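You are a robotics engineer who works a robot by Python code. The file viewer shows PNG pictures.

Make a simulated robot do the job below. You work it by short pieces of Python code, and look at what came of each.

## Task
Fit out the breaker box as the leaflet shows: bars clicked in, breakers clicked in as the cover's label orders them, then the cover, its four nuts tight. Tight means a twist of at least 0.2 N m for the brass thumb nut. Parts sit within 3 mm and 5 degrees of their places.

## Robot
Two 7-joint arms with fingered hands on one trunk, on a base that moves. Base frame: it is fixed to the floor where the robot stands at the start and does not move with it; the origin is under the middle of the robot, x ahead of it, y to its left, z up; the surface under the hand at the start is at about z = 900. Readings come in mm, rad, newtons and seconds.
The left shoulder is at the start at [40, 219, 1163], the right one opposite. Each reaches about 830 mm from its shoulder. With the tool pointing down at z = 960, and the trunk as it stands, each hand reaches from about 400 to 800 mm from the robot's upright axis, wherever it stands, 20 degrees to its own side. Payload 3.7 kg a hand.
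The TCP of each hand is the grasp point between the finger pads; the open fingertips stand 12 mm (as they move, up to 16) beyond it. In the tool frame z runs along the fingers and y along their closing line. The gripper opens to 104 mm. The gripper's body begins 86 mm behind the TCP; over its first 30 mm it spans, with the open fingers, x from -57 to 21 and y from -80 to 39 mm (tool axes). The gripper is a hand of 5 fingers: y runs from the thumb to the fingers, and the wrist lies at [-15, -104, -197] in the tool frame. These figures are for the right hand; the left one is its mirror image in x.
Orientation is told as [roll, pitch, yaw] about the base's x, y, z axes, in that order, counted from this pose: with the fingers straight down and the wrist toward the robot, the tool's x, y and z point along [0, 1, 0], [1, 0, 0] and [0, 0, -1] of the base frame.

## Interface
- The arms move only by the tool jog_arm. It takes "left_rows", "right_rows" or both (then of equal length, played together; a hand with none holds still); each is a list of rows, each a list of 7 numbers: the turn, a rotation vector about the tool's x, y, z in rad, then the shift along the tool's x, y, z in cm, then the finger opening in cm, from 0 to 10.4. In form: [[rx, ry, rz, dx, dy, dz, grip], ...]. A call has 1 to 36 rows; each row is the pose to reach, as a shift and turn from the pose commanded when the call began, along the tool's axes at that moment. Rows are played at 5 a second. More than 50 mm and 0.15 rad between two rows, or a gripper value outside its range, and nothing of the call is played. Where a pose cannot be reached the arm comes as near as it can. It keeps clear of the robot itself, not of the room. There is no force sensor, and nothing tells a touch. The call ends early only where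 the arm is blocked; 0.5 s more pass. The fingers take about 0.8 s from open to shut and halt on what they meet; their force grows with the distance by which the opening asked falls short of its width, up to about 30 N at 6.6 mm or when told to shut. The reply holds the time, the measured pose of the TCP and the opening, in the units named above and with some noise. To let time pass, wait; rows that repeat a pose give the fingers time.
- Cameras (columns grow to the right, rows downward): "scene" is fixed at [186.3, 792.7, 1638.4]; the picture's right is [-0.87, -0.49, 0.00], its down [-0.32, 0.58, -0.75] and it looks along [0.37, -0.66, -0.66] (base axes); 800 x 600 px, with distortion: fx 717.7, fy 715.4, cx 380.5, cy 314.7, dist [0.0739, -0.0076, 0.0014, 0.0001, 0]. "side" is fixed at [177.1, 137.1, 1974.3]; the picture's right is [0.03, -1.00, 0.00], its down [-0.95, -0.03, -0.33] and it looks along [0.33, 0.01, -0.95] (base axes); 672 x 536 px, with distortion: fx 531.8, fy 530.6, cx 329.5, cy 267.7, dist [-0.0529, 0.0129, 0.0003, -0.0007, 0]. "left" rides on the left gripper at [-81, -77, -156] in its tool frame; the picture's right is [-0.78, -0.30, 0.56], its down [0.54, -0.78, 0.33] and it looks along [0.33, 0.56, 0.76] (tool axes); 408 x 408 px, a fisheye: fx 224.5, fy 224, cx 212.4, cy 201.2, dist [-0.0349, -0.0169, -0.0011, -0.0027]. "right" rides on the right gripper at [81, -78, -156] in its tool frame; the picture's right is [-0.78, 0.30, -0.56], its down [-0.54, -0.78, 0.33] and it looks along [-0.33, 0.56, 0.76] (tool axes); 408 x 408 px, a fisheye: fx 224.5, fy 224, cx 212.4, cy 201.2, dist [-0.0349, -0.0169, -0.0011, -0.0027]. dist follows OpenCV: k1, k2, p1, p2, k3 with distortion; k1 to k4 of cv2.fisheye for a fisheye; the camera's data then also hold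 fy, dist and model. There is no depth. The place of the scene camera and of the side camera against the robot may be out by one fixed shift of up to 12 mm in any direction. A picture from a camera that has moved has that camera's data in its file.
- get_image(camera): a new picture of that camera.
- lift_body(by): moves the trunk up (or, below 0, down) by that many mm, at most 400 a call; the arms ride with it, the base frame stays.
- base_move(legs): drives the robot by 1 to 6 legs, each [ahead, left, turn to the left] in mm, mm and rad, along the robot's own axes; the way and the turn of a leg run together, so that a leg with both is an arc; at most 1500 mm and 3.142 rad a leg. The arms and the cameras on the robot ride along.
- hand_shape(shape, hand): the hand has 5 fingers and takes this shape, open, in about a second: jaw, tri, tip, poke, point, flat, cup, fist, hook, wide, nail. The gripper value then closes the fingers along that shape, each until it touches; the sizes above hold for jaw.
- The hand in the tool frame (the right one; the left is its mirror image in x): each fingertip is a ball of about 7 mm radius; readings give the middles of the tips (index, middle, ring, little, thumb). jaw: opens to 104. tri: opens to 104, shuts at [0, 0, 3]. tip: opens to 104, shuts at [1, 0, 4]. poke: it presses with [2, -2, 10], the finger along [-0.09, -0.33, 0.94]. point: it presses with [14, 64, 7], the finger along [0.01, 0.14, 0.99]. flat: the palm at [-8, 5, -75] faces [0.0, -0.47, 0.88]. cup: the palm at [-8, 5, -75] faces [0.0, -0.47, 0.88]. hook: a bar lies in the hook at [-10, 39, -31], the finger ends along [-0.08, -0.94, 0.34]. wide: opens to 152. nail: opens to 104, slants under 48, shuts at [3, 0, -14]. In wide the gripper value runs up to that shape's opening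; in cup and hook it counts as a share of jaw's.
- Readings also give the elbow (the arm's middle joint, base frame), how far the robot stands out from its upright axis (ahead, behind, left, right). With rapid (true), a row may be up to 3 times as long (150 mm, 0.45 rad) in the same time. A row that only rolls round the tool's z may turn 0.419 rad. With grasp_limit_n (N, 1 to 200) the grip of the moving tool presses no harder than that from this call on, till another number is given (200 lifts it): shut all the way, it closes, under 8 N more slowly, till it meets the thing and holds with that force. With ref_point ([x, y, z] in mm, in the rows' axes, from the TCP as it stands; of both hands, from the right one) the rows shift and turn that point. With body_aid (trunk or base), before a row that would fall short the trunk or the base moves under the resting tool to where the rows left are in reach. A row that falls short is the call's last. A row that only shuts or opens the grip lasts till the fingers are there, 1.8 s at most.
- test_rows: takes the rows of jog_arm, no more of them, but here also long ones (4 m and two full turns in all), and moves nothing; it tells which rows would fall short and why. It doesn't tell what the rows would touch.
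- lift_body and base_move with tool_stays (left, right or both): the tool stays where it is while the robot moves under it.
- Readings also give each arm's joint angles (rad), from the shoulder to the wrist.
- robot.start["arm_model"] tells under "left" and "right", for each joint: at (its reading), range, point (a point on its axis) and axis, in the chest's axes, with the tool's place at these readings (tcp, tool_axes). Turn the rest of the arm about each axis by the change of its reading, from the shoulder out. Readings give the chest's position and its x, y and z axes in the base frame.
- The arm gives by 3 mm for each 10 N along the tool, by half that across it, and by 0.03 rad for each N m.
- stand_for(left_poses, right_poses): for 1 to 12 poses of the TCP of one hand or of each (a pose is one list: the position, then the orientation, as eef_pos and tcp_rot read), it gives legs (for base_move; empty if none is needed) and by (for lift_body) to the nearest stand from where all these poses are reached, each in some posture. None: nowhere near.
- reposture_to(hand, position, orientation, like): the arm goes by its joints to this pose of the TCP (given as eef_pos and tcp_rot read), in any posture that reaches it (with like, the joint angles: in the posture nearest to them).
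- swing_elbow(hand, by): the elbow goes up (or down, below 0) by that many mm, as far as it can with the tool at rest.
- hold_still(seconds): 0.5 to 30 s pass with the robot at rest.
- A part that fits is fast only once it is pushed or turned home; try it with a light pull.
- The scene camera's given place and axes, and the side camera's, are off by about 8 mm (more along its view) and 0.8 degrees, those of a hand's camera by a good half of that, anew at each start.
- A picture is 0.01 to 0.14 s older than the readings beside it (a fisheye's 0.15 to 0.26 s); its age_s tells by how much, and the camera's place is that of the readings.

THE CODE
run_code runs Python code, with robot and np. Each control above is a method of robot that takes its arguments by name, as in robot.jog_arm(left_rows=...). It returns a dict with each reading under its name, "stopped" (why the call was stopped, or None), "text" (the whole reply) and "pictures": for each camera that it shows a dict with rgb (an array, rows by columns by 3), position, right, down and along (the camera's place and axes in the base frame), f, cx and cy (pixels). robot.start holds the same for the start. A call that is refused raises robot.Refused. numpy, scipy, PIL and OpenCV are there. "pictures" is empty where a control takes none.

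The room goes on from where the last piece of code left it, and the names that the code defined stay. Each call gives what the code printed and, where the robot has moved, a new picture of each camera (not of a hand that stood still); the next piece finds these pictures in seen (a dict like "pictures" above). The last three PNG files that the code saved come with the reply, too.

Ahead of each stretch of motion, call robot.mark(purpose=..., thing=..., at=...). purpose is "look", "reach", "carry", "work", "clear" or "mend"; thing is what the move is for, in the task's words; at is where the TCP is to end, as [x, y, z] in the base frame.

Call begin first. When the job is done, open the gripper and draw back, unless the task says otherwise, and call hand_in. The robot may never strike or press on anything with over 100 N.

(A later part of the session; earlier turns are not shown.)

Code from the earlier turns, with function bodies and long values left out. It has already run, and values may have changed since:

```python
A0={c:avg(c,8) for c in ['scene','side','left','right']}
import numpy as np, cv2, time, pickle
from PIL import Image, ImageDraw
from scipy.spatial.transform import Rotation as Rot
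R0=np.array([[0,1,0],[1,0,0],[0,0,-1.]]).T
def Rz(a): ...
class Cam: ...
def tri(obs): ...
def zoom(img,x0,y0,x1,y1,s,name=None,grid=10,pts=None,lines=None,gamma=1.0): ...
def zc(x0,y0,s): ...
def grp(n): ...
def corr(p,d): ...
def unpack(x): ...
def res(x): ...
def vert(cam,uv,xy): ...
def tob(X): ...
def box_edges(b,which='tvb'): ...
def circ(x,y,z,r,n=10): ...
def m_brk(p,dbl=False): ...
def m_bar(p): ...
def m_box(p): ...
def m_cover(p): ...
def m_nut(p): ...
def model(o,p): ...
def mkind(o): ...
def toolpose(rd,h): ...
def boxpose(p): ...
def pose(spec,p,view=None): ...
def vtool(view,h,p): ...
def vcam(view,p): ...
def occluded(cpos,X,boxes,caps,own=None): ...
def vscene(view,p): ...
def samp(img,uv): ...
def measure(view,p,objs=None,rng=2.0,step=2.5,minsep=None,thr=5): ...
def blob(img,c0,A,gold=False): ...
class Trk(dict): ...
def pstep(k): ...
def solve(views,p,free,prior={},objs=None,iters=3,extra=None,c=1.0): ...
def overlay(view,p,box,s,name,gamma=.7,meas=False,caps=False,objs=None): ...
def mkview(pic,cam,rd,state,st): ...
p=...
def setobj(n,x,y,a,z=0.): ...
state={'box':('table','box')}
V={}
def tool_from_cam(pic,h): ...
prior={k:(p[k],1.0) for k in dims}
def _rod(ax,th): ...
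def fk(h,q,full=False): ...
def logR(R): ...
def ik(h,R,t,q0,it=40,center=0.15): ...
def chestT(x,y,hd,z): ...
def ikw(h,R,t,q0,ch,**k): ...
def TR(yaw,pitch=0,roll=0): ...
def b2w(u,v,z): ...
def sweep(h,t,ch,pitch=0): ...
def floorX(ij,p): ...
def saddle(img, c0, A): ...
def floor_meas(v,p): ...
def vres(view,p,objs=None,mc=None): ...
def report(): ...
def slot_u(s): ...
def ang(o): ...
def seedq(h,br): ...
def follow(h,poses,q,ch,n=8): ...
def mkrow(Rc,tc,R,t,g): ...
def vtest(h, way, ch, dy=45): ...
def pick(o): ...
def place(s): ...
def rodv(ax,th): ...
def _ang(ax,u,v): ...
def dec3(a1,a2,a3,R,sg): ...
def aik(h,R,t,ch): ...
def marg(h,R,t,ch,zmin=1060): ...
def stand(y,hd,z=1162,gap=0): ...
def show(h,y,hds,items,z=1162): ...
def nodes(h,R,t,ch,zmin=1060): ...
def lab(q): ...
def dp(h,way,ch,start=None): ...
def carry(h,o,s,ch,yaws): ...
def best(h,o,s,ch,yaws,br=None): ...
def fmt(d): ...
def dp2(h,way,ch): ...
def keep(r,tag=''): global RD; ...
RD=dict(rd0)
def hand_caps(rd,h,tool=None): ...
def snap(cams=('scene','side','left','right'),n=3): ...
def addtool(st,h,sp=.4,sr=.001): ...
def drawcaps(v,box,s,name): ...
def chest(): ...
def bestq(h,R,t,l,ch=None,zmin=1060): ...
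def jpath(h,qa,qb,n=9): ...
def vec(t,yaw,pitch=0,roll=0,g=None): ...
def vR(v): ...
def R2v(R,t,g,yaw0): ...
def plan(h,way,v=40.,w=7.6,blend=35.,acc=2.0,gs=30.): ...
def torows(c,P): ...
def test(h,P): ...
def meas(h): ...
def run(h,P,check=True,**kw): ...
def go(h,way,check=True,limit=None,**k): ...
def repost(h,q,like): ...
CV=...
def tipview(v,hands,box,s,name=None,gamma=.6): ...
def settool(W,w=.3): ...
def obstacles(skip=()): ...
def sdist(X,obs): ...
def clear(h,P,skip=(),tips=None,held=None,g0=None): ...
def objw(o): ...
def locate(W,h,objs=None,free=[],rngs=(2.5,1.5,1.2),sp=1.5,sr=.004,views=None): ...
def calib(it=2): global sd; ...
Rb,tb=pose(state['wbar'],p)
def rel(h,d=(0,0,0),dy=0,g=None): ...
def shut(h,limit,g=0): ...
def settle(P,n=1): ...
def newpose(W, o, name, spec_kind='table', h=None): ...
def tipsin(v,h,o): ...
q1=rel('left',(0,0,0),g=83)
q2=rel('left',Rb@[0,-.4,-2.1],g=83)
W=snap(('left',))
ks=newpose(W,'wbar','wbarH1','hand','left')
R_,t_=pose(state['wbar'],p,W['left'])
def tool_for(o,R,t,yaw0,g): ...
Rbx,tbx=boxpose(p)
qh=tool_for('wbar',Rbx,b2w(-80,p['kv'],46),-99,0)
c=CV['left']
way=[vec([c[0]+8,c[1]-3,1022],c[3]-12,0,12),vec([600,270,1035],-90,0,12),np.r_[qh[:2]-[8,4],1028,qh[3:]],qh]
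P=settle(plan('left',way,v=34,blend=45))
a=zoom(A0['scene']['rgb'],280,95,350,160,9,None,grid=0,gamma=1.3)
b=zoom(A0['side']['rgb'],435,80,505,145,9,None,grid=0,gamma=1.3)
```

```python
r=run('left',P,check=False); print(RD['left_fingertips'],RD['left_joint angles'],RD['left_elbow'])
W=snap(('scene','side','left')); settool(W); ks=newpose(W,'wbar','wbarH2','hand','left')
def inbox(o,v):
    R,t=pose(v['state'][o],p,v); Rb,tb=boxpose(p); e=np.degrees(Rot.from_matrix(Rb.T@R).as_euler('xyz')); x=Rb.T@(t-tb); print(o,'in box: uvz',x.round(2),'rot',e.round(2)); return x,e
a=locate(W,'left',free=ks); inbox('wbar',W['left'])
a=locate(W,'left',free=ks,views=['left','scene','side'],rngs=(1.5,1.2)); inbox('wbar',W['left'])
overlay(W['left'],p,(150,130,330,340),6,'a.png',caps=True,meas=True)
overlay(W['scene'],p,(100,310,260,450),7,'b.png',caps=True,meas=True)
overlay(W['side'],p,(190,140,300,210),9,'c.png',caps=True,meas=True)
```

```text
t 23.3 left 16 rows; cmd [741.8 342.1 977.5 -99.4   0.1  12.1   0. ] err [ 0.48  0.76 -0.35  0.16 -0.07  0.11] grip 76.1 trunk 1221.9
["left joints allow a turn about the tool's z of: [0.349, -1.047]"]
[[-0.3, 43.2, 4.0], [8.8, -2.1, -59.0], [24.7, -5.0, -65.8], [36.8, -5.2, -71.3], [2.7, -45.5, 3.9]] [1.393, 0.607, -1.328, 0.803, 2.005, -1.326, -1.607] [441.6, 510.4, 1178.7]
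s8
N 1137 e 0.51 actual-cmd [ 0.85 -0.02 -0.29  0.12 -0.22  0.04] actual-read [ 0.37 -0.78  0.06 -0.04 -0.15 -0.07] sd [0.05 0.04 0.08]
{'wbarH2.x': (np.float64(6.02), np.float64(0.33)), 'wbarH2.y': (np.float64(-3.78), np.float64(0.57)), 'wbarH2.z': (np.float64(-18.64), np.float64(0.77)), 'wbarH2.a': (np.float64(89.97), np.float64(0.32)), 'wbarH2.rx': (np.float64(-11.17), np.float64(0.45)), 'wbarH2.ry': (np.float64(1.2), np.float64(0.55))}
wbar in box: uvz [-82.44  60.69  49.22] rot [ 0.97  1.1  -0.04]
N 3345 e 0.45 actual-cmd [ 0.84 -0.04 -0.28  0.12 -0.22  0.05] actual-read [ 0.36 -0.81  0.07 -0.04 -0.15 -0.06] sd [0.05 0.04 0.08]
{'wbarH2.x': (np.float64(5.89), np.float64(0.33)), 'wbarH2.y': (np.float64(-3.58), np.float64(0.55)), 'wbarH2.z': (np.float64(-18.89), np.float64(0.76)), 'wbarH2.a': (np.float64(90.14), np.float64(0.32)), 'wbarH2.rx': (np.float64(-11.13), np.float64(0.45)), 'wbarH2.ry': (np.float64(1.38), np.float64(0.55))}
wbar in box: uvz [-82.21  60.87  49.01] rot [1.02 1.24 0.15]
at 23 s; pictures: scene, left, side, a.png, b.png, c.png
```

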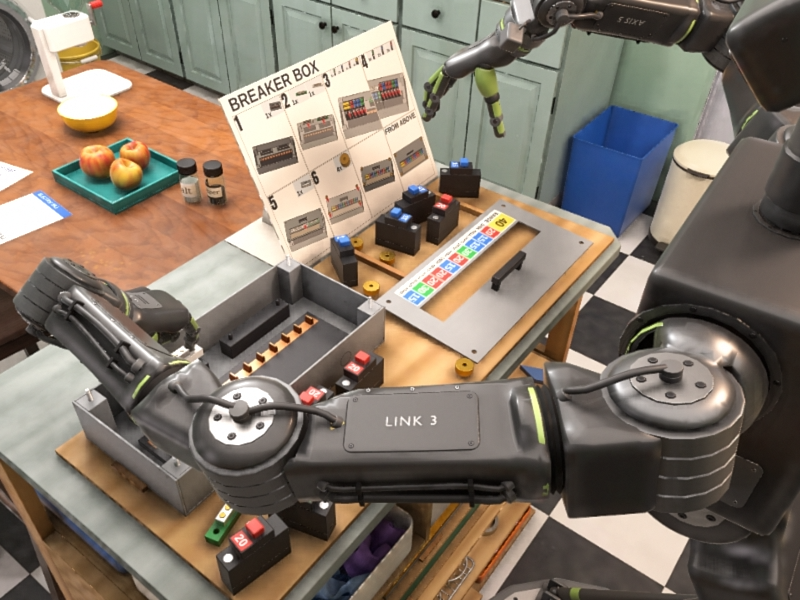

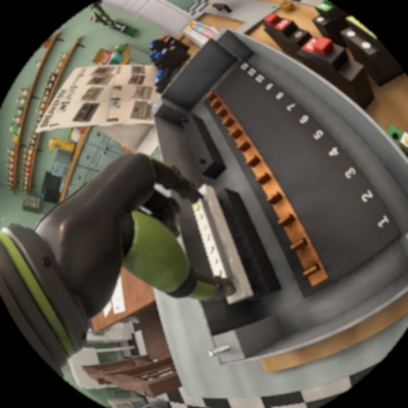

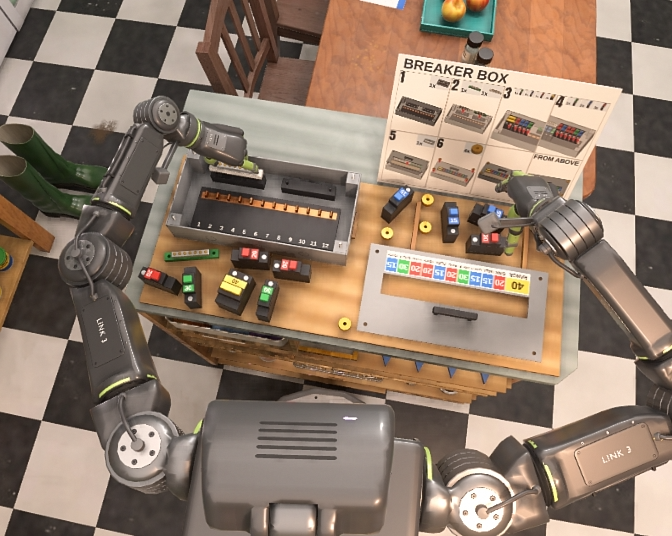

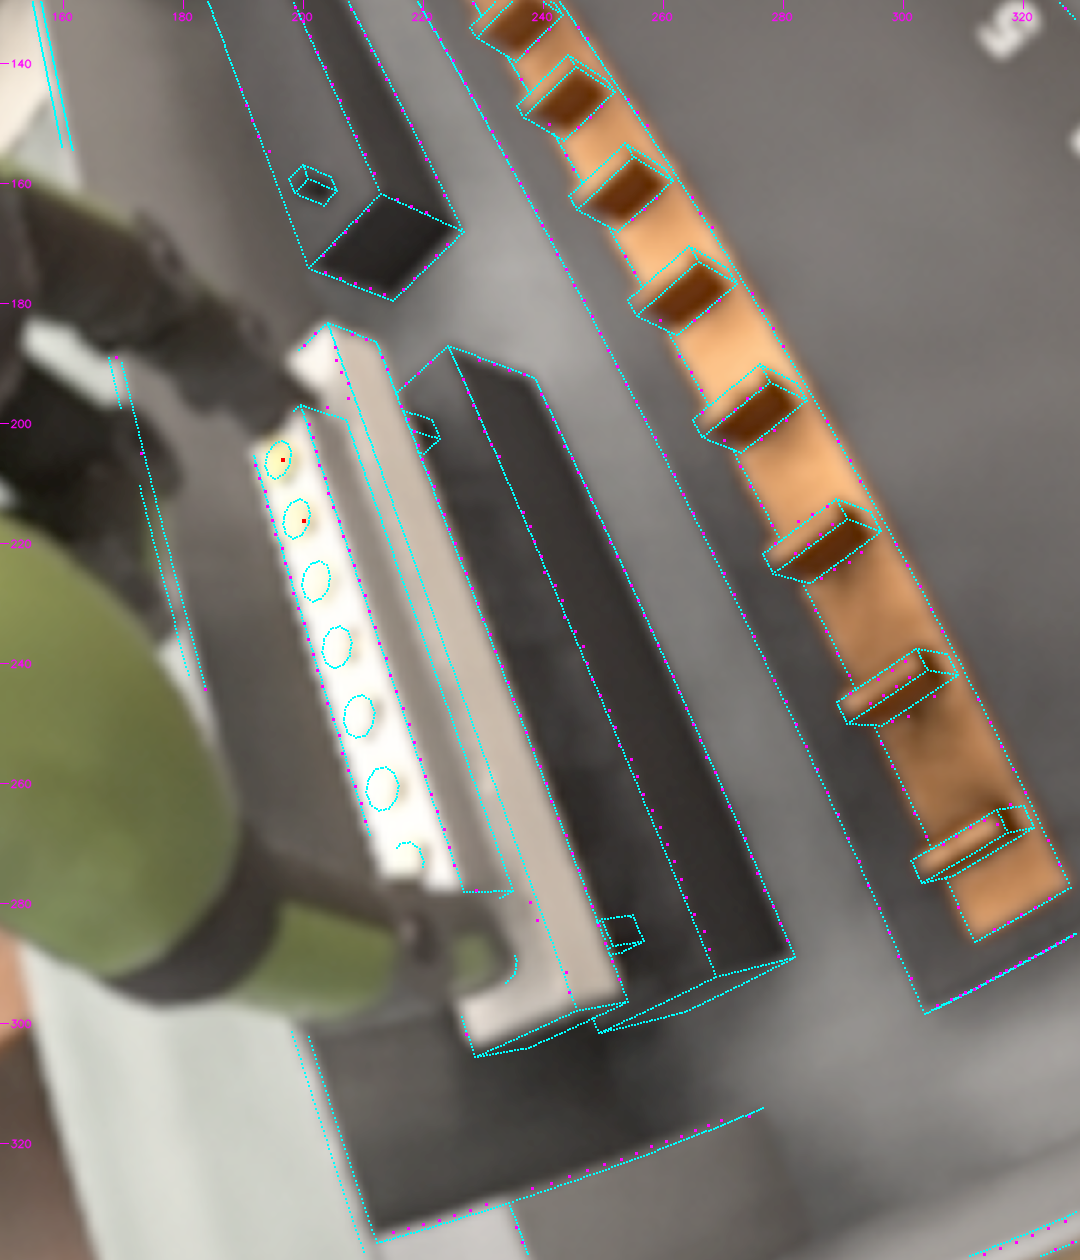

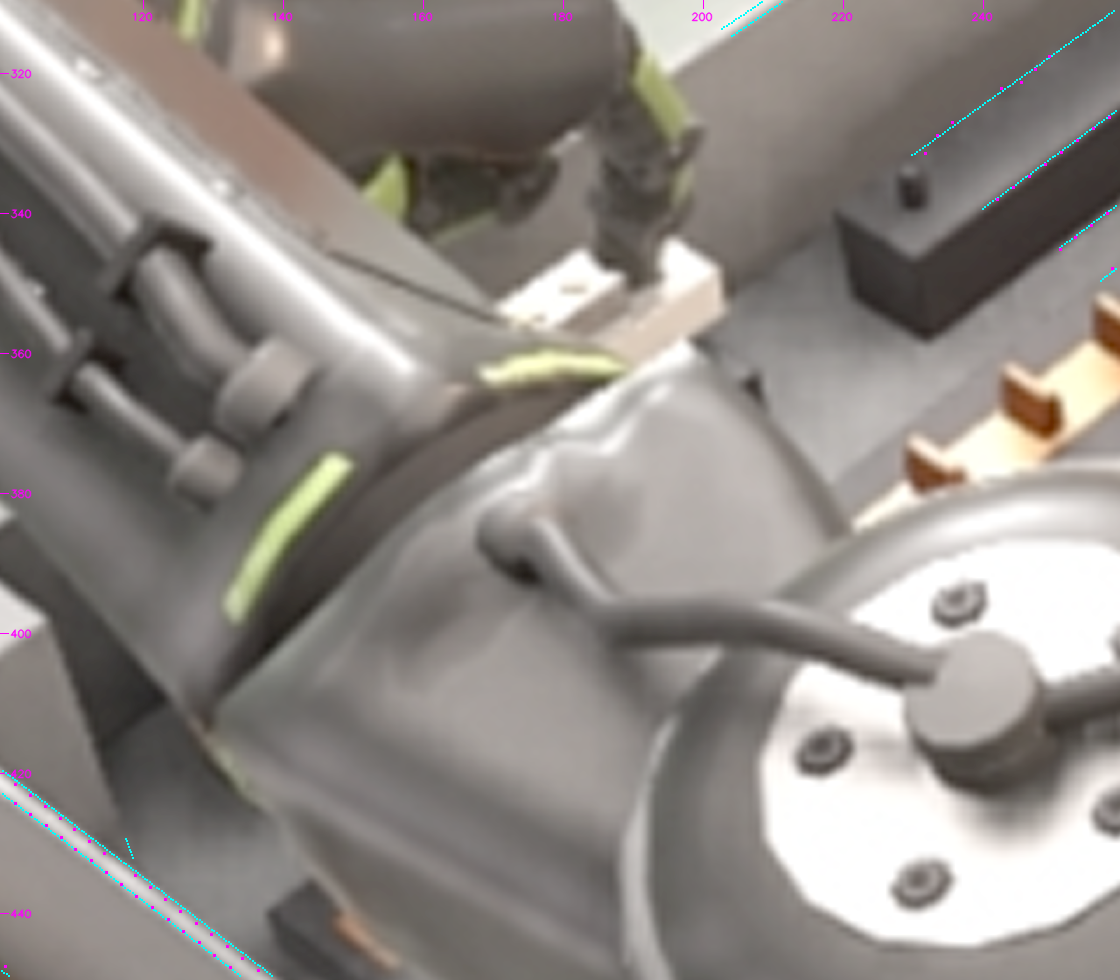

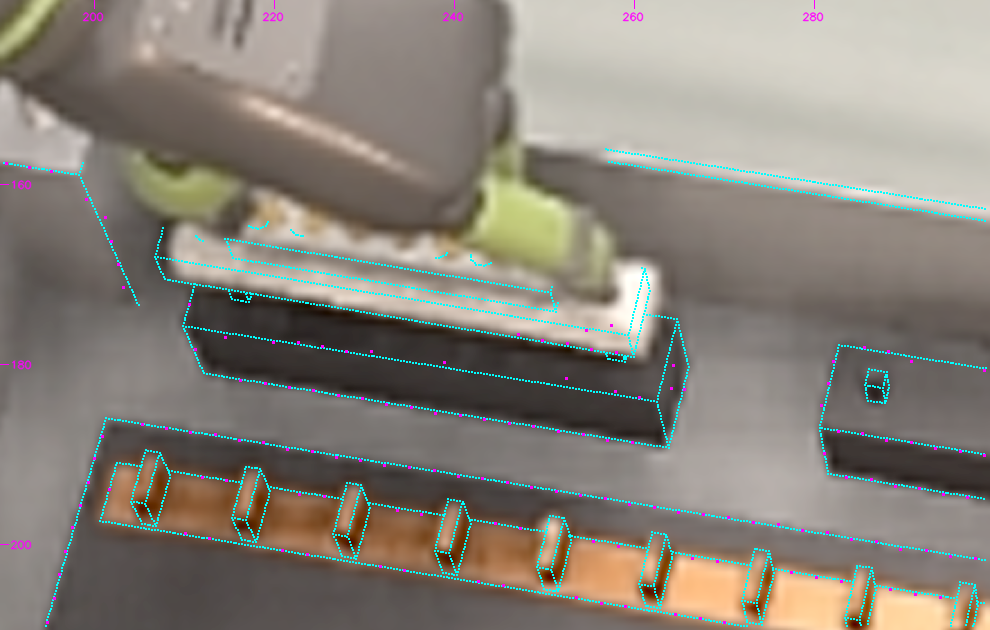

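```python
lib8=r'''
def prims(o,p):
    # boxes (x0,x1,y0,y1,z0,z1) and upright cylinders (x,y,r,z0,z1)
    B,E,D=model(o,p); k=mkind(o); Cy=[]
    if k=='box':
        Cy=[((b[0]+b[1])/2,(b[2]+b[3])/2,2.45,b[4],b[5]+(p.get('ph',8)-8 if b[4]<50 else 0)) for b in B if abs(b[1]-b[0]-4.4)<1e-6]
        B=[b for b in B if abs(b[1]-b[0]-4.4)>1e-6]+[(-p['cl']/2,p['cl']/2,p['cv']-p['cw']/2,p['cv']+p['cw']/2,p['dh'],p['dh']+p['ch'])]
    elif k=='bar':
        Cy=[(s*p['peg']/2,0,p.get('hr',3.),0,p['ah']+.05) for s in(-1,1)]+[(i*p['gp'],0,p.get('gr',3.2),p['mh'],p['mh']+p['gz']) for i in range(-3,4)]
    elif k in('brk','Y'):
        e=p['pitch']/2 if k=='Y' else 0
        B=B+[(-p['lw']/2-e,p['lw']/2+e,p['l0'],p['l1'],p['nh'],p['nh']+.3),(-7.5,7.5,p['l0']+2.2,p['l1']-2.2,p['nh'],p['nh']+.35)]
        Cy=[(x,p['sy'],p['sr'],p['bh'],p['bh']+p['sz']) for x in([-e,e] if e else [0])]
    elif k=='n':
        B=[]; Cy=[(0,0,p['ur'],p['u0'],p['uh']),(0,0,p.get('ur2',8.),0,p['u0']),(0,0,p.get('uhr',2.8),0,p['uh']+.05)]
    elif k=='cover':
        Cy=[(d[0],d[1],p.get('chr',3.7),0,p['CT']+.05) for d in D]
        B=B+[(-152.4,152.4,p['w0']-45,p['w0']-3,p['CT'],p['CT']+.1)]
    return B,Cy
def cast(cam,dirs,org,ss,R,t,B,Cy,base,dep,ids):
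    o=R.T@(cam.pos-t); Hh,Ww=dep.shape; M=cam.R.T@R
    for n,b in enumerate(list(B)+list(Cy)):
        bb=b if len(b)==6 else (b[0]-b[2],b[0]+b[2],b[1]-b[2],b[1]+b[2],b[3],b[4])
        big=max(bb[1]-bb[0],bb[3]-bb[2])>40; g=np.linspace(0,1,5 if big else 2)
        X=np.array([(bb[0]+(bb[1]-bb[0])*i,bb[2]+(bb[3]-bb[2])*j,z) for i in g for j in g for z in bb[4:6]])@R.T+t
        fr=(X-cam.pos)@cam.R[:,2]
        if fr.max()<5: continue
        if fr.min()<20: x0,y0,x1,y1=0,0,Ww,Hh
        else:
            u=(cam.proj(X)-org+.5)*ss; m=ss*(4 if big else 1); x0,y0=np.maximum(np.floor(u.min(0)-m),0).astype(int); x1,y1=np.minimum(np.ceil(u.max(0)+m),[Ww,Hh]).astype(int)
        if x1<=x0 or y1<=y0: continue
        d=dirs[y0:y1,x0:x1]@M.astype(np.float32); of=o.astype(np.float32)
        if len(b)==6:
            inv=1/np.where(np.abs(d)<1e-9,np.float32(1e-9),d); a=(np.array(b[0::2],np.float32)-of)*inv; c=(np.array(b[1::2],np.float32)-of)*inv
            lo=np.minimum(a,c); t0=lo.max(2); f=lo.argmax(2); hit=(t0<np.maximum(a,c).min(2))&(t0>0)
        else:
            ox,oy=o[0]-b[0],o[1]-b[1]; d=d.astype(float); A=d[...,0]**2+d[...,1]**2+1e-12; Bq=ox*d[...,0]+oy*d[...,1]; ds=Bq*Bq-A*(ox*ox+oy*oy-b[2]**2); sq=np.sqrt(np.maximum(ds,0))
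            a=(b[3]-o[2])/d[...,2]; c=(b[4]-o[2])/d[...,2]; z0=np.minimum(a,c); s0=(-Bq-sq)/A; t0=np.maximum(z0,s0); f=np.where(z0>s0,2,0); hit=(ds>0)&(t0<np.minimum(np.maximum(a,c),(-Bq+sq)/A))&(t0>0)
        dp=dep[y0:y1,x0:x1]; hit&=t0<dp-1e-3; dp[hit]=t0[hit]; ids[y0:y1,x0:x1][hit]=base+3*n+f[hit]
PSF={'left':1.1,'right':1.1,'scene':.6,'side':.5}; GAM={'left':2.2,'right':2.2,'scene':2.2,'side':2.2}
class Photo:
    def __init__(s,view,objs,p,roi=None,ss=4,hat=22,mask=None,capscale=1.,dyn=None,pad=7):
        s.v=view; s.objs=list(objs); s.dyn=list(dyn or objs); s.ss=ss; cam=vcam(view,p); Hh,Ww=view['rgb'].shape[:2]; s.hat=hat
        if roi is None:
            X=[]
            for o in objs:
                R,t=pose(view['state'][o],p,view); X.append(np.array(model(o,p)[1],float).reshape(-1,3)@R.T+t)
            u=cam.proj(np.concatenate(X)); roi=(*np.floor(u.min(0)-pad),*np.ceil(u.max(0)+pad+1))
        x0,y0,x1,y1=[int(a) for a in roi]; x0=max(x0,0); y0=max(y0,0); x1=min(x1,Ww); y1=min(y1,Hh); s.roi=(x0,y0,x1,y1); s.org=np.array([x0,y0],float); s.w=x1-x0; s.h=y1-y0
        yy,xx=np.mgrid[0:s.h*ss,0:s.w*ss].astype(float); xx,yy=xx+((yy%ss)+.5)/ss-.5,yy+((xx%ss)+.5)/ss-.5
        s.dirs=(cam.ray(np.stack([(xx+.5)/ss-.5+x0,(yy+.5)/ss-.5+y0],-1))@cam.R).astype(np.float32)
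        s.names=list(view['state']); s.dep0=np.full(s.dirs.shape[:2],1e9,np.float32); s.id0=np.zeros(s.dirs.shape[:2],np.int32)
        for k,o in enumerate(s.names):
            if o not in s.dyn: cast(cam,s.dirs,s.org,ss,*pose(view['state'][o],p,view),*prims(o,p),1000*(k+1),s.dep0,s.id0)
        s.I=(view['rgb'][y0:y1,x0:x1].astype(np.float32)/255); s.G=GAM[view['cam']]; s.L=s.I**s.G
        ids,dep=s.render(p,True); yy,xx=np.mgrid[y0:y1,x0:x1]; dd=np.minimum(dep[ss//2::ss,ss//2::ss],1500).ravel()
        X=cam.pos+cam.ray(np.stack([xx.ravel(),yy.ravel()],1).astype(float))*dd[:,None]
        caps=[(a,b,r*capscale) for a,b,r in view['caps']]
        s.ok=~occluded(cam.pos,X,[],caps).reshape(s.h,s.w)
        if cam.fish: s.ok&=np.hypot(xx-cam.cx,yy-cam.cy)<224
        if mask is not None: s.ok&=mask(xx,yy,view['rgb'][y0:y1,x0:x1].astype(int))
        s.ok[:2]=s.ok[-2:]=False; s.ok[:,:2]=s.ok[:,-2:]=False
    def render(s,p,both=False):
        cam=vcam(s.v,p); dep=s.dep0.copy(); ids=s.id0.copy()
        for o in s.dyn: cast(cam,s.dirs,s.org,s.ss,*pose(s.v['state'][o],p,s.v),*prims(o,p),1000*(s.names.index(o)+1),dep,ids)
        return (ids,dep) if both else ids
    def down(s,a):
        a=cv2.resize(a.astype(np.float32),(s.w,s.h),interpolation=cv2.INTER_AREA); return cv2.GaussianBlur(a,(0,0),PSF[s.v['cam']])
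    def normal(s,p,free,robust=.03):
        import scipy.sparse as sp
        ids=s.render(p); own=np.isin(ids//1000,[s.names.index(o)+1 for o in s.objs])
        edge=np.zeros(ids.shape,bool); e=(ids[1:]!=ids[:-1])&(own[1:]|own[:-1]); edge[1:]|=e; e=(ids[:,1:]!=ids[:,:-1])&(own[:,1:]|own[:,:-1]); edge[:,1:]|=e
        k=int(2+2*PSF[s.v['cam']])*2+1
        m=(cv2.dilate((cv2.resize(edge.astype(np.float32),(s.w,s.h),interpolation=cv2.INTER_AREA)>0).astype(np.uint8),cv2.getStructuringElement(cv2.MORPH_ELLIPSE,(k,k)))>0)&s.ok
        n=len(free)
        if m.sum()<20: s.show=None; s.err=0; s.n=0; return np.zeros((n,n)),np.zeros(n)
        U,inv=np.unique(ids,return_inverse=True); inv=inv.reshape(ids.shape); yy,xx=np.nonzero(m); gx=xx/s.hat; gy=yy/s.hat; ix=gx.astype(int); iy=gy.astype(int); fx=gx-ix; fy=gy-iy
        nx=s.w//s.hat+2; ny=s.h//s.hat+2; rows=[];cols=[];vals=[]; K=nx*ny+1
        for f in range(len(U)):
            c=s.down(inv==f)[m]; j=np.nonzero(c>.004)[0]
            if not len(j): continue
            rows.append(j); cols.append(np.full(len(j),f*K+K-1)); vals.append(c[j])
            for a in(0,1):
                for b in(0,1): rows.append(j); cols.append(f*K+(iy[j]+b)*nx+ix[j]+a); vals.append(c[j]*(fx[j] if a else 1-fx[j])*(fy[j] if b else 1-fy[j]))
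        cu,ci=np.unique(np.concatenate(cols),return_inverse=True); A=sp.csr_matrix((np.concatenate(vals),(np.concatenate(rows),ci)),shape=(m.sum(),len(cu)))
        L=s.L[m].astype(float); I=s.I[m]; sc=(np.maximum(I.mean(1),.12)**(1-s.G))/s.G; w=np.ones(len(L)); Lt=L.copy()
        As=sp.diags(sc)@A; dg=np.array(As.multiply(As).sum(0)).ravel(); isc=cu%K==K-1; fm=np.zeros(len(U)); cnt=np.array(A.multiply(A).sum(0)).ravel(); fm[cu[isc]//K]=dg[isc]/cnt[isc]
        lam=np.where(isc,1e-4,.6)*fm[cu//K]
        from scipy.linalg import cho_factor,cho_solve
        for it in range(4):
            Ww=w*sc**2; N=cho_factor((A.T@sp.diags(Ww)@A).toarray()+np.diag(lam+1e-9)); Cc=cho_solve(N,A.T@(Lt*Ww[:,None])); Pm=A@Cc
            Lt=np.where((I>.975)&(Pm>L),Pm,L); r=(Pm-Lt)*sc[:,None]
            if it<3: w=1/(1+((r**2).mean(1)/robust**2))
        full=np.zeros((len(U)*K,3)); full[cu]=Cc; full=full.reshape(len(U),K,3); seen=np.zeros(len(U),bool); seen[cu//K]=True
        def shade(id2):
            ch=np.nonzero(id2!=ids); out=np.zeros(ids.shape+(3,),np.float32)
            if not len(ch[0]): return np.zeros_like(L)
            y=np.clip((ch[0]+.5)/s.ss-.5,0,s.h-1)/s.hat; x=np.clip((ch[1]+.5)/s.ss-.5,0,s.w-1)/s.hat; jx=x.astype(int); jy=y.astype(int); ax=(x-jx)[:,None]; ay=(y-jy)[:,None]
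            def col(f): return full[f,K-1]+full[f,jy*nx+jx]*(1-ax)*(1-ay)+full[f,jy*nx+jx+1]*ax*(1-ay)+full[f,(jy+1)*nx+jx]*(1-ax)*ay+full[f,(jy+1)*nx+jx+1]*ax*ay
            f2=np.clip(np.searchsorted(U,id2[ch]),0,len(U)-1); f1=inv[ch]; okk=(U[f2]==id2[ch])&seen[f2]&seen[f1]
            out[ch]=(col(f2)-col(f1))*okk[:,None]; return s.down(out)[m]
        J=np.zeros((n,len(L),3)); cam=vcam(s.v,p); mm=np.linalg.norm(pose(s.v['state'][s.objs[0]],p,s.v)[1]-cam.pos)/cam.fx
        for j,k in enumerate(free):
            h=.4*mm*(1/40 if pstep(k)<1e-3 else 1); o=p[k]; p[k]=o+h; a=shade(s.render(p)); p[k]=o-h; b=shade(s.render(p)); p[k]=o; J[j]=(a-b)/(2*h)
        J=J*~((I>.975)&(Pm>L))[None]
        sg=max(.012,np.sqrt(np.average((r**2).mean(1),weights=w)))*4.5*max(PSF[s.v['cam']],.7)
        Hs=np.zeros((n,n)); g=np.zeros(n)
        for c in range(3):
            Jc=J[:,:,c].T; AJ=A.T@(Jc*Ww[:,None]); Hs+=Jc.T@(Jc*Ww[:,None])-AJ.T@cho_solve(N,AJ); g+=Jc.T@((Pm-Lt)[:,c]*Ww)
        s.err=np.sqrt((r**2).mean())*255; s.rerr=np.mean(np.log1p((r**2).mean(1)/robust**2)); s.n=m.sum(); im=s.I*.35; im[m]=np.clip(Pm,0,1)**(1/s.G); df=np.full_like(s.I,.5); df[m]=.5+r*3; s.show=np.clip(np.hstack([s.I**.7,im**.7,df])*255,0,255).astype(np.uint8)
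        return Hs/sg**2,g/sg**2
def pfit(Ph,free,iters=4,pri=None,verbose=True):
    pri=prior if pri is None else pri; n=len(free)
    for it in range(iters):
        Hs=np.zeros((n,n)); g=np.zeros(n)
        for ph in Ph:
            a,b=ph.normal(p,free); Hs+=a; g+=b
        for j,k in enumerate(free):
            m,sg=pri.get(k,(p[k],.05 if pstep(k)<1e-3 else 3.)); Hs[j,j]+=1/sg**2; g[j]+=(p[k]-m)/sg**2
        d=-np.linalg.solve(Hs,g); u=np.array([1/40 if pstep(k)<1e-3 else 1 for k in free]); mx=np.abs(d/u).max(); d*=min(1,2/max(mx,1e-9))
        for j,k in enumerate(free): p[k]+=d[j]
        if mx<.04: break
    sd=np.sqrt(np.diag(np.linalg.inv(Hs)))
    if verbose: print('pfit it',it,'last %.2f'%mx,[(ph.v['cam'],int(ph.n),round(float(ph.err),1)) for ph in Ph],' '.join('%s=%.2f(%.2f)'%(k.split('.')[-1],p[k]*(57.3 if pstep(k)<1e-3 else 1),x*(57.3 if pstep(k)<1e-3 else 1)) for k,x in zip(free,sd)))
    return sd
def pshow(Ph,name,Wd=1400):
    ims=[cv2.resize(ph.show,None,fx=Wd/ph.show.shape[1],fy=Wd/ph.show.shape[1],interpolation=cv2.INTER_CUBIC)[:,:Wd] for ph in Ph if ph.show is not None]
    Image.fromarray(np.vstack([np.pad(i,((0,4),(0,Wd-i.shape[1]),(0,0))) for i in ims])).save(name)
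'''
open('lib8.py','w').write(lib8); exec(lib8)
t0=time.time()
# blur and gamma of each camera, from still parts
for cam,vn,ob in (('scene','s0scene',['G1','gbar']),('side','s1side',['G2','wbar']),('left','s2left',['G2','wbar'])):
    ph=Photo(V[vn],ob,p)
    for G in(1.0,1.6,2.2):
        ph.G=G; ph.L=ph.I**G; out=[]
        for sg in((.3,.45,.6,.8) if cam!='left' else(.7,.9,1.1,1.3)):
            PSF[cam]=sg; ph.normal(p,[]); out.append('%.2f/%.3f'%(ph.err,ph.rerr))
        print(cam,G,out,time.time()-t0)
```

```text
scene 1.0 ['11.57/0.719', '10.33/0.635', '9.24/0.564', '9.81/0.606'] 1.9688913822174072
scene 1.6 ['12.09/0.759', '10.98/0.680', '10.22/0.630', '11.16/0.699'] 3.1519999504089355
scene 2.2 ['13.87/0.869', '13.03/0.805', '12.70/0.794', '14.40/0.894'] 4.181966304779053
side 1.0 ['13.46/0.850', '13.14/0.832', '13.79/0.885', '14.79/0.959'] 4.9143242835998535
side 1.6 ['14.19/0.892', '13.98/0.879', '15.20/0.941', '16.36/1.013'] 5.415297746658325
side 2.2 ['15.80/0.967', '15.78/0.963', '17.93/1.046', '19.41/1.125'] 5.850912570953369
left 1.0 ['7.47/0.444', '6.86/0.393', '6.71/0.387', '6.97/0.421'] 7.508638858795166
left 1.6 ['7.95/0.473', '7.45/0.430', '7.50/0.439', '7.82/0.476'] 8.402358293533325
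left 2.2 ['8.89/0.539', '8.58/0.515', '8.96/0.544', '9.48/0.586'] 9.303491353988647
at 23 s; pictures: none, as the robot has not moved
```

```python
GAM.update(left=1.,right=1.,scene=1.,side=1.); PSF.update(left=1.05,right=1.05,scene=.65,side=.42)
p.update(hr=3.,gr=3.2,ph=8.)
bk='al aw ah ml mw mh gp gz hr gr peg'.split()
for k in bk: prior[k]=(p[k],1.)
Ph=[Photo(V['s0scene'],['gbar'],p),Photo(V['s0scene'],['wbar'],p),Photo(V['s1side'],['gbar'],p),Photo(V['s1side'],['wbar'],p),Photo(V['s4left'],['wbar'],p),Photo(V['s2left'],['wbar'],p)]
fr=bk+[o+'.'+k for o in('gbar','wbar') for k in'xya']
t0=time.time(); pfit(Ph,fr,4); print(time.time()-t0); pshow([Ph[0],Ph[4]],'a.png',900)
PhH=[Photo(W['left'],['wbar'],p,capscale=.95),Photo(W['side'],['wbar'],p,capscale=.8)]
pfit(PhH[:1],ks,6); inbox('wbar',W['left']); pfit(PhH,ks,6); inbox('wbar',W['left']); pshow(PhH,'b.png',900)
```

```text
pfit it 3 last 0.03 [('scene', 2722, 8.2), ('scene', 1616, 12.0), ('side', 835, 9.2), ('side', 908, 15.2), ('left', 4006, 7.5), ('left', 2602, 7.3)] al=116.11(0.07) aw=17.88(0.05) ah=11.36(0.05) ml=79.27(0.06) mw=11.84(0.03) mh=21.05(0.04) gp=11.03(0.02) gz=2.19(0.08) hr=3.41(0.04) gr=3.25(0.03) peg=95.41(0.08) x=560.61(0.02) y=432.10(0.03) a=-84.63(0.03) x=448.02(0.03) y=181.65(0.02) a=-60.30(0.03)
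25.0298912525177
pfit it 5 last 0.18 [('left', 4098, 9.1)] x=5.52(0.07) y=-2.72(0.08) z=-19.72(0.14) a=90.18(0.07) rx=-11.10(0.12) ry=1.41(0.12)
wbar in box: uvz [-81.35  61.41  48.27] rot [1.04 1.26 0.19]
pfit it 5 last 0.05 [('left', 4066, 9.0), ('side', 650, 22.5)] x=5.19(0.06) y=-2.29(0.06) z=-20.50(0.11) a=89.97(0.07) rx=-11.39(0.13) ry=1.04(0.11)
wbar in box: uvz [-80.92  61.89  47.58] rot [ 0.76  0.94 -0.05]
at 23 s; pictures: a.png, b.png
```

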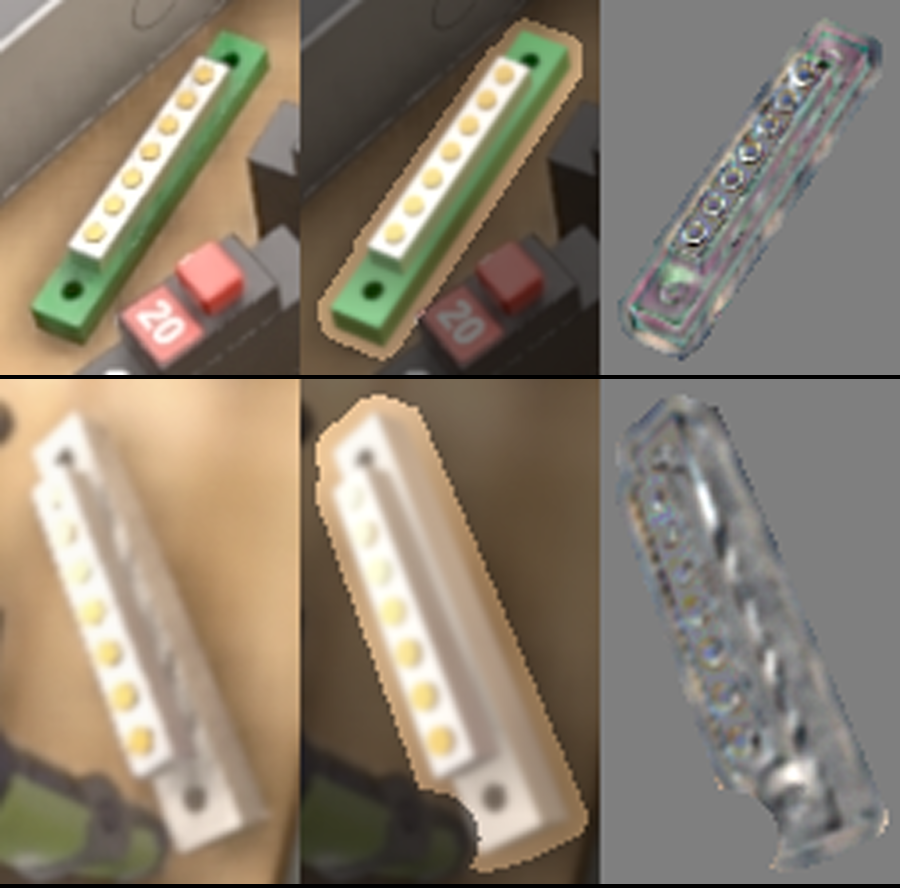

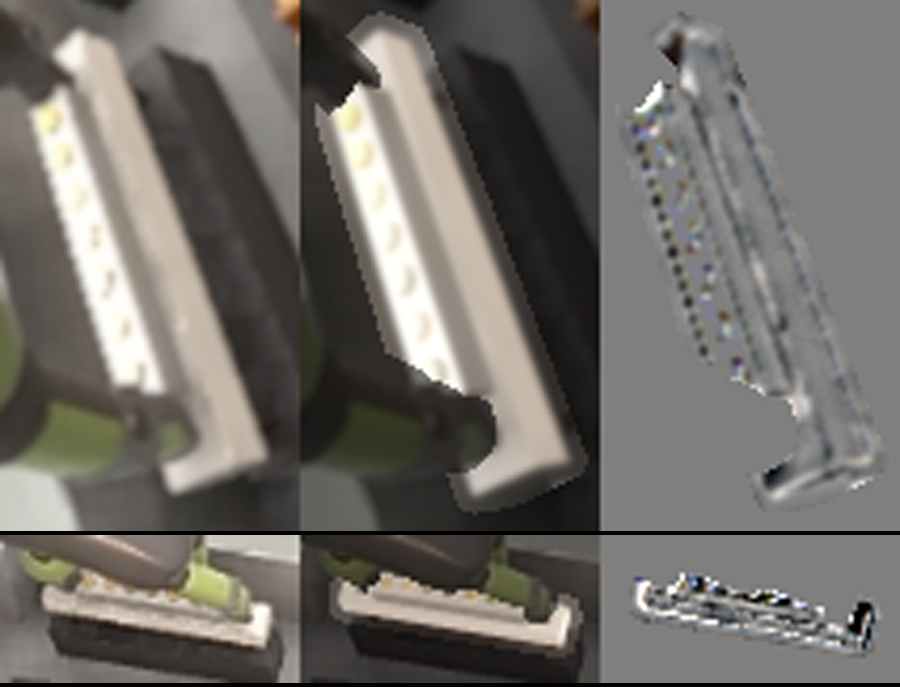

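```python
SH={'left':(0,1.5),'right':(0,1.5),'scene':(0,1.5),'side':(0,1.5)}
def _down(s,a):
    a=cv2.resize(a.astype(np.float32),(s.w,s.h),interpolation=cv2.INTER_AREA); c=s.v['cam']; b=cv2.GaussianBlur(a,(0,0),PSF[c])
    return b*(1+SH[c][0])-SH[c][0]*cv2.GaussianBlur(b,(0,0),SH[c][1]) if SH[c][0] else b
Photo.down=_down
src=lib8[lib8.index('class Photo'):lib8.index('def pfit')].replace('np.nonzero(c>.004)','np.nonzero(np.abs(c)>.004)'); exec(src); Photo.down=_down
for cam,vn,ob in (('scene','s0scene',['G1','gbar']),('side','s1side',['G2','gbar','Y']),('left','s2left',['G2','wbar'])):
    ph=Photo(V[vn],ob,p); out=[]
    for sg in {'scene':(.6,.75,.9),'side':(.45,.6,.75),'left':(1.,1.2,1.4)}[cam]:
        for am,s2 in((0,1),(.5,1.),(1.,1.),(.5,1.6),(1.,1.6)):
            PSF[cam]=sg; SH[cam]=(am,s2); ph.normal(p,[]); out.append((ph.rerr,sg,am,s2))
    out.sort(); print(cam,np.round(out[:4],3).tolist()); PSF[cam]=out[0][1]; SH[cam]=out[0][2:]
PSF['right']=PSF['left']; SH['right']=SH['left']
xk='kv ku kl kw kh cv xl xt xh cw ph'.split()
for k in xk: prior[k]=(p[k],1.)
Ph=[Photo(V['s0scene'],['box'],p,roi=(120,290,325,455)),Photo(V['s2side'],['box'],p,roi=(198,162,345,225)),Photo(W['left'],['box'],p,roi=(175,90,335,305))]
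pfit(Ph,xk,3); pshow(Ph[2:],'a.png',1400)
PhH=[Photo(W['left'],['wbar'],p,capscale=1.1),Photo(W['side'],['wbar'],p,capscale=.8,mask=lambda x,y,c:(y>165.5+(x-210)*.145)|(x>258))]
pfit(PhH,ks,8); inbox('wbar',W['left']); pshow(PhH,'b.png',1200)
```

```text
scene [[0.542, 0.6, 0.0, 1.0], [0.546, 0.75, 0.5, 1.0], [0.555, 0.75, 0.5, 1.6], [0.559, 0.75, 1.0, 1.0]]
side [[0.639, 0.6, 1.0, 1.0], [0.65, 0.6, 0.5, 1.0], [0.656, 0.6, 0.5, 1.6], [0.669, 0.45, 0.5, 1.6]]
left [[0.374, 1.2, 0.5, 1.6], [0.374, 1.0, 0.0, 1.0], [0.374, 1.2, 1.0, 1.0], [0.376, 1.2, 0.5, 1.0]]
pfit it 2 last 0.27 [('scene', 13482, 11.4), ('side', 5953, 9.1), ('left', 15937, 8.8)] kv=61.85(0.05) ku=80.07(0.04) kl=119.41(0.09) kw=23.44(0.10) kh=29.33(0.05) cv=9.99(0.02) xl=12.93(0.06) xt=3.89(0.03) xh=13.13(0.04) cw=16.56(0.04) ph=8.93(0.17)
pfit it 7 last 0.06 [('left', 3825, 6.9), ('side', 595, 14.4)] x=4.89(0.06) y=-1.87(0.08) z=-21.21(0.14) a=89.84(0.08) rx=-11.50(0.14) ry=0.76(0.13)
wbar in box: uvz [-80.49  62.34  46.95] rot [ 0.65  0.69 -0.21]
at 23 s; pictures: a.png, b.png
```

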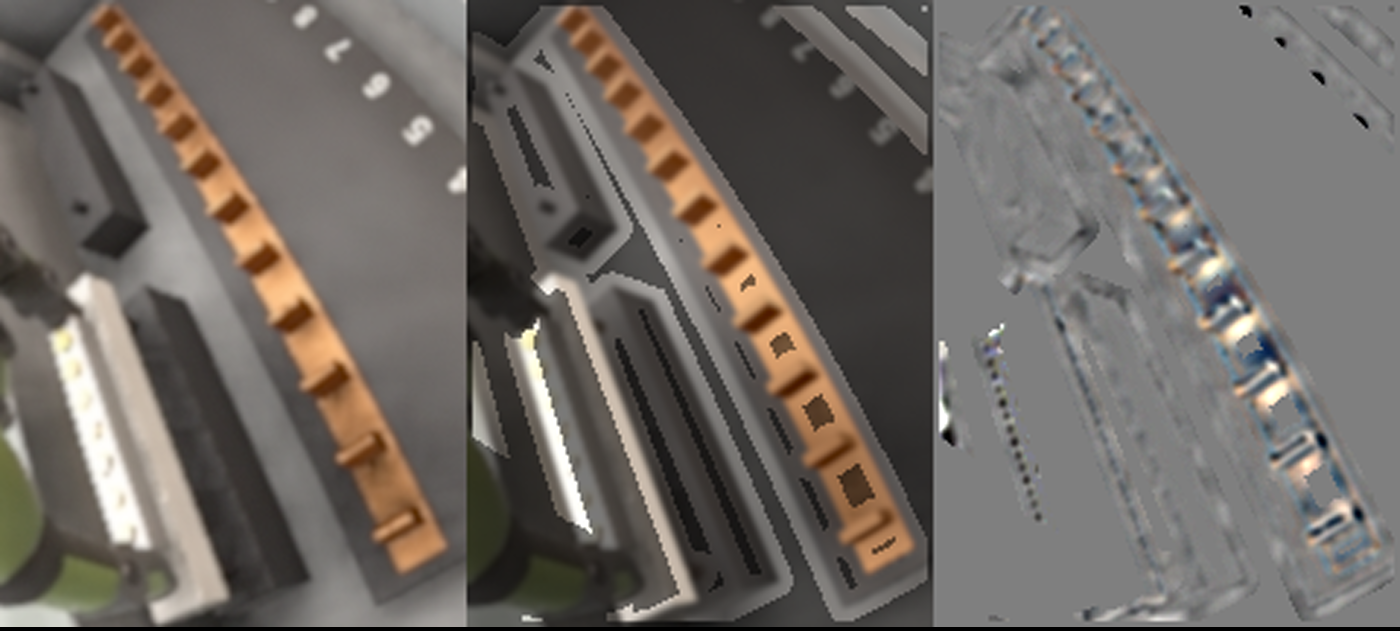

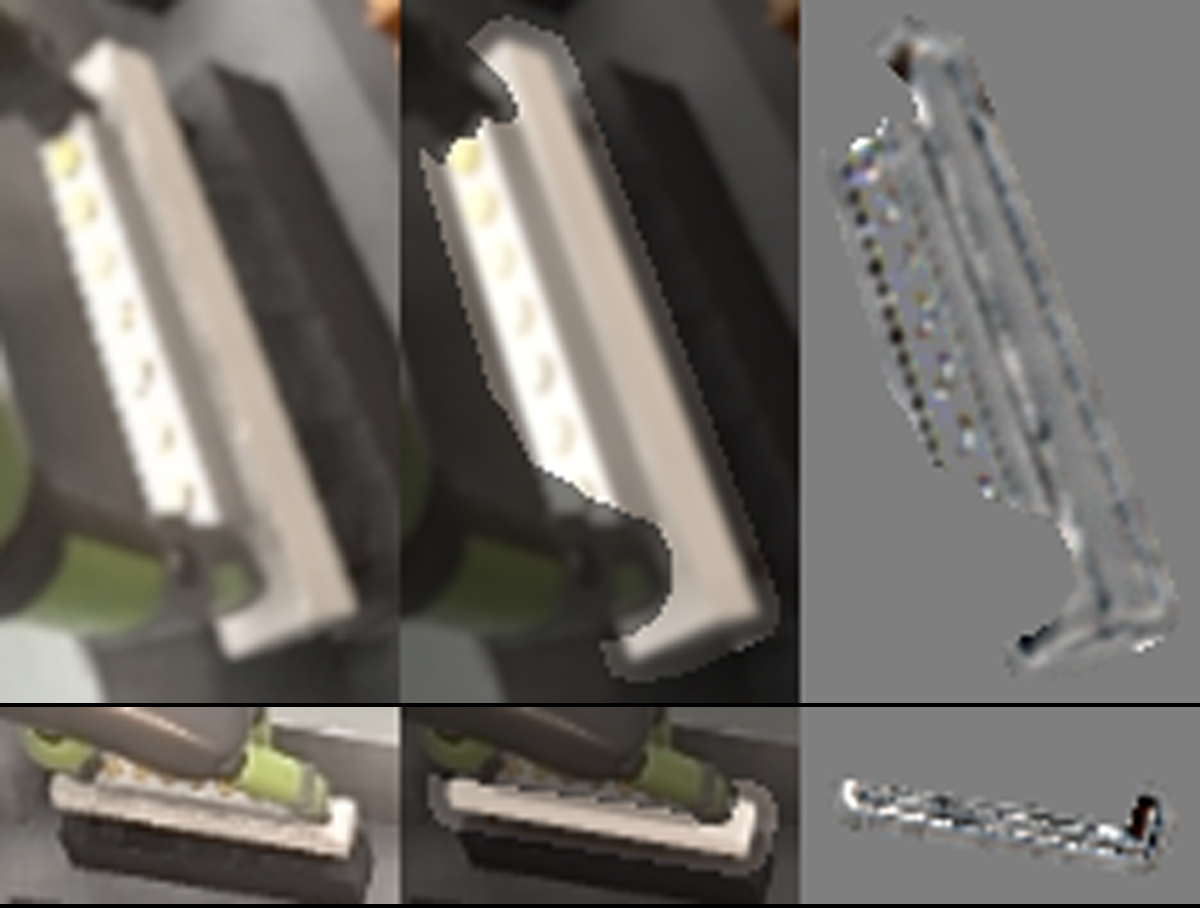

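```python
def bd(u,v,z): return boxpose(p)[0]@np.array([u,v,z],float)
def err_b(h):
    e=meas(h)-CV[h]; return (boxpose(p)[0].T@e[:3]).round(2)
print(err_b('left'))
r=run('left',plan('left',[rel('left',bd(.25,-.6,-5),dy=.1),rel('left',bd(.25,-.6,-12.5),dy=.1)],v=5,blend=2),check=False); print(err_b('left'),RD['left_fingertips'])
```

```text
[-0.83  0.35 -0.35]
t 24.6 left 5 rows; cmd [741.2 342.  965.  -99.3   0.1  12.1   0. ] err [ 0.11  1.12 -0.35  0.29 -0.13  0.05] grip 76.1 trunk 1221.9
["left joints allow a turn about the tool's z of: [0.349, -0.873]"]
[-1.12 -0.07 -0.35] [[-0.3, 43.2, 4.0], [8.8, -2.1, -59.0], [24.7, -5.0, -65.8], [36.8, -5.2, -71.3], [2.2, -45.8, 2.9]]
at 25 s; pictures: scene, left, side
```

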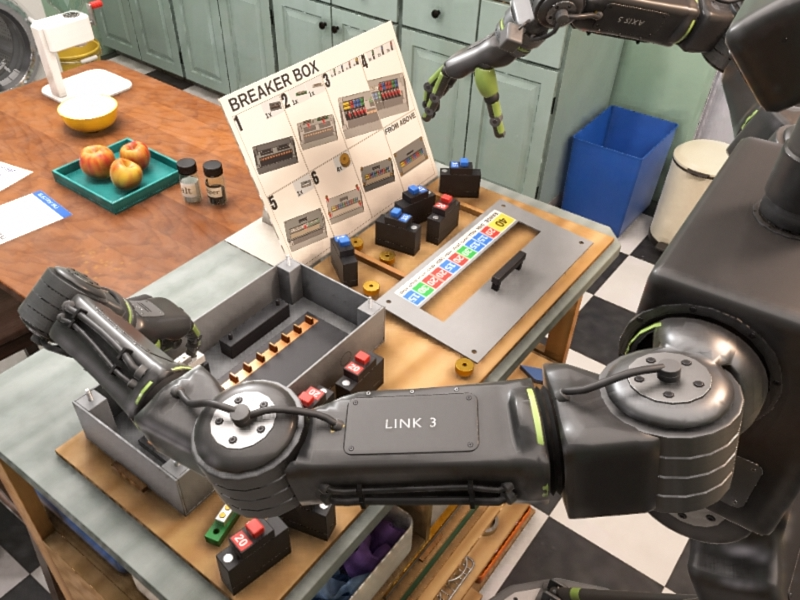

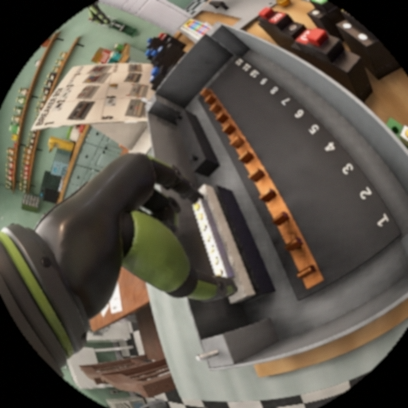

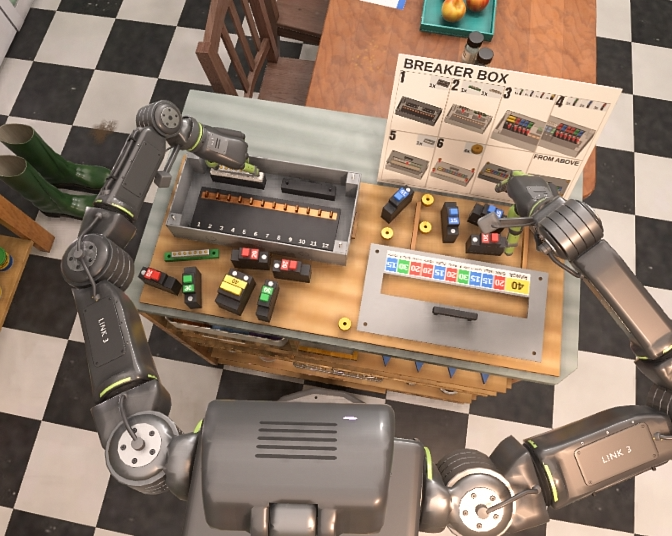

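```python
robot.mark(purpose='work',thing='white bar: press home',at=[741,342,960])
r=run('left',settle(plan('left',[rel('left',bd(0,0,-10))],v=4)),check=False); print(err_b('left'),RD['left_fingertips'])
W=snap(('side','left')); settool(W); ks=newpose(W,'wbar','wbarH3','hand','left')
a=locate(W,'left',objs=[o for o in state if o!='wbar'])
PhH=[Photo(W['left'],['wbar'],p,capscale=1.1),Photo(W['side'],['wbar'],p,capscale=.8,mask=lambda x,y,c:(y>168.5+(x-210)*.145)|(x>259))]
pfit(PhH,ks,8); inbox('wbar',W['left']); pshow(PhH,'b.png',1200)
```

```text
t 25.8 left 6 rows; cmd [741.2 342.  955.  -99.3   0.1  12.1   0. ] err [ 1.11 -0.18  6.85  0.06 -0.19  0.51] grip 75.6 trunk 1223.5
["left joints allow a turn about the tool's z of: [0.349, -0.873]"]
[0.   1.13 6.85] [[-0.3, 43.2, 4.0], [8.8, -2.1, -59.0], [24.7, -5.0, -65.8], [36.8, -5.2, -71.3], [2.2, -45.8, 2.9]]
s9
N 980 e 0.54 actual-cmd [ 0.58 -0.2   6.2   0.1  -0.29  0.32] actual-read [-0.53 -0.01 -0.65  0.03 -0.1  -0.19] sd [0.04 0.04 0.07]
pfit it 3 last 0.04 [('left', 3834, 6.9), ('side', 621, 12.7)] x=5.11(0.06) y=-1.74(0.07) z=-21.05(0.12) a=90.27(0.09) rx=-11.91(0.16) ry=0.31(0.15)
wbar in box: uvz [-79.89  61.36  31.05] rot [0.51 0.09 0.24]
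at 26 s; pictures: scene, left, side, b.png
```

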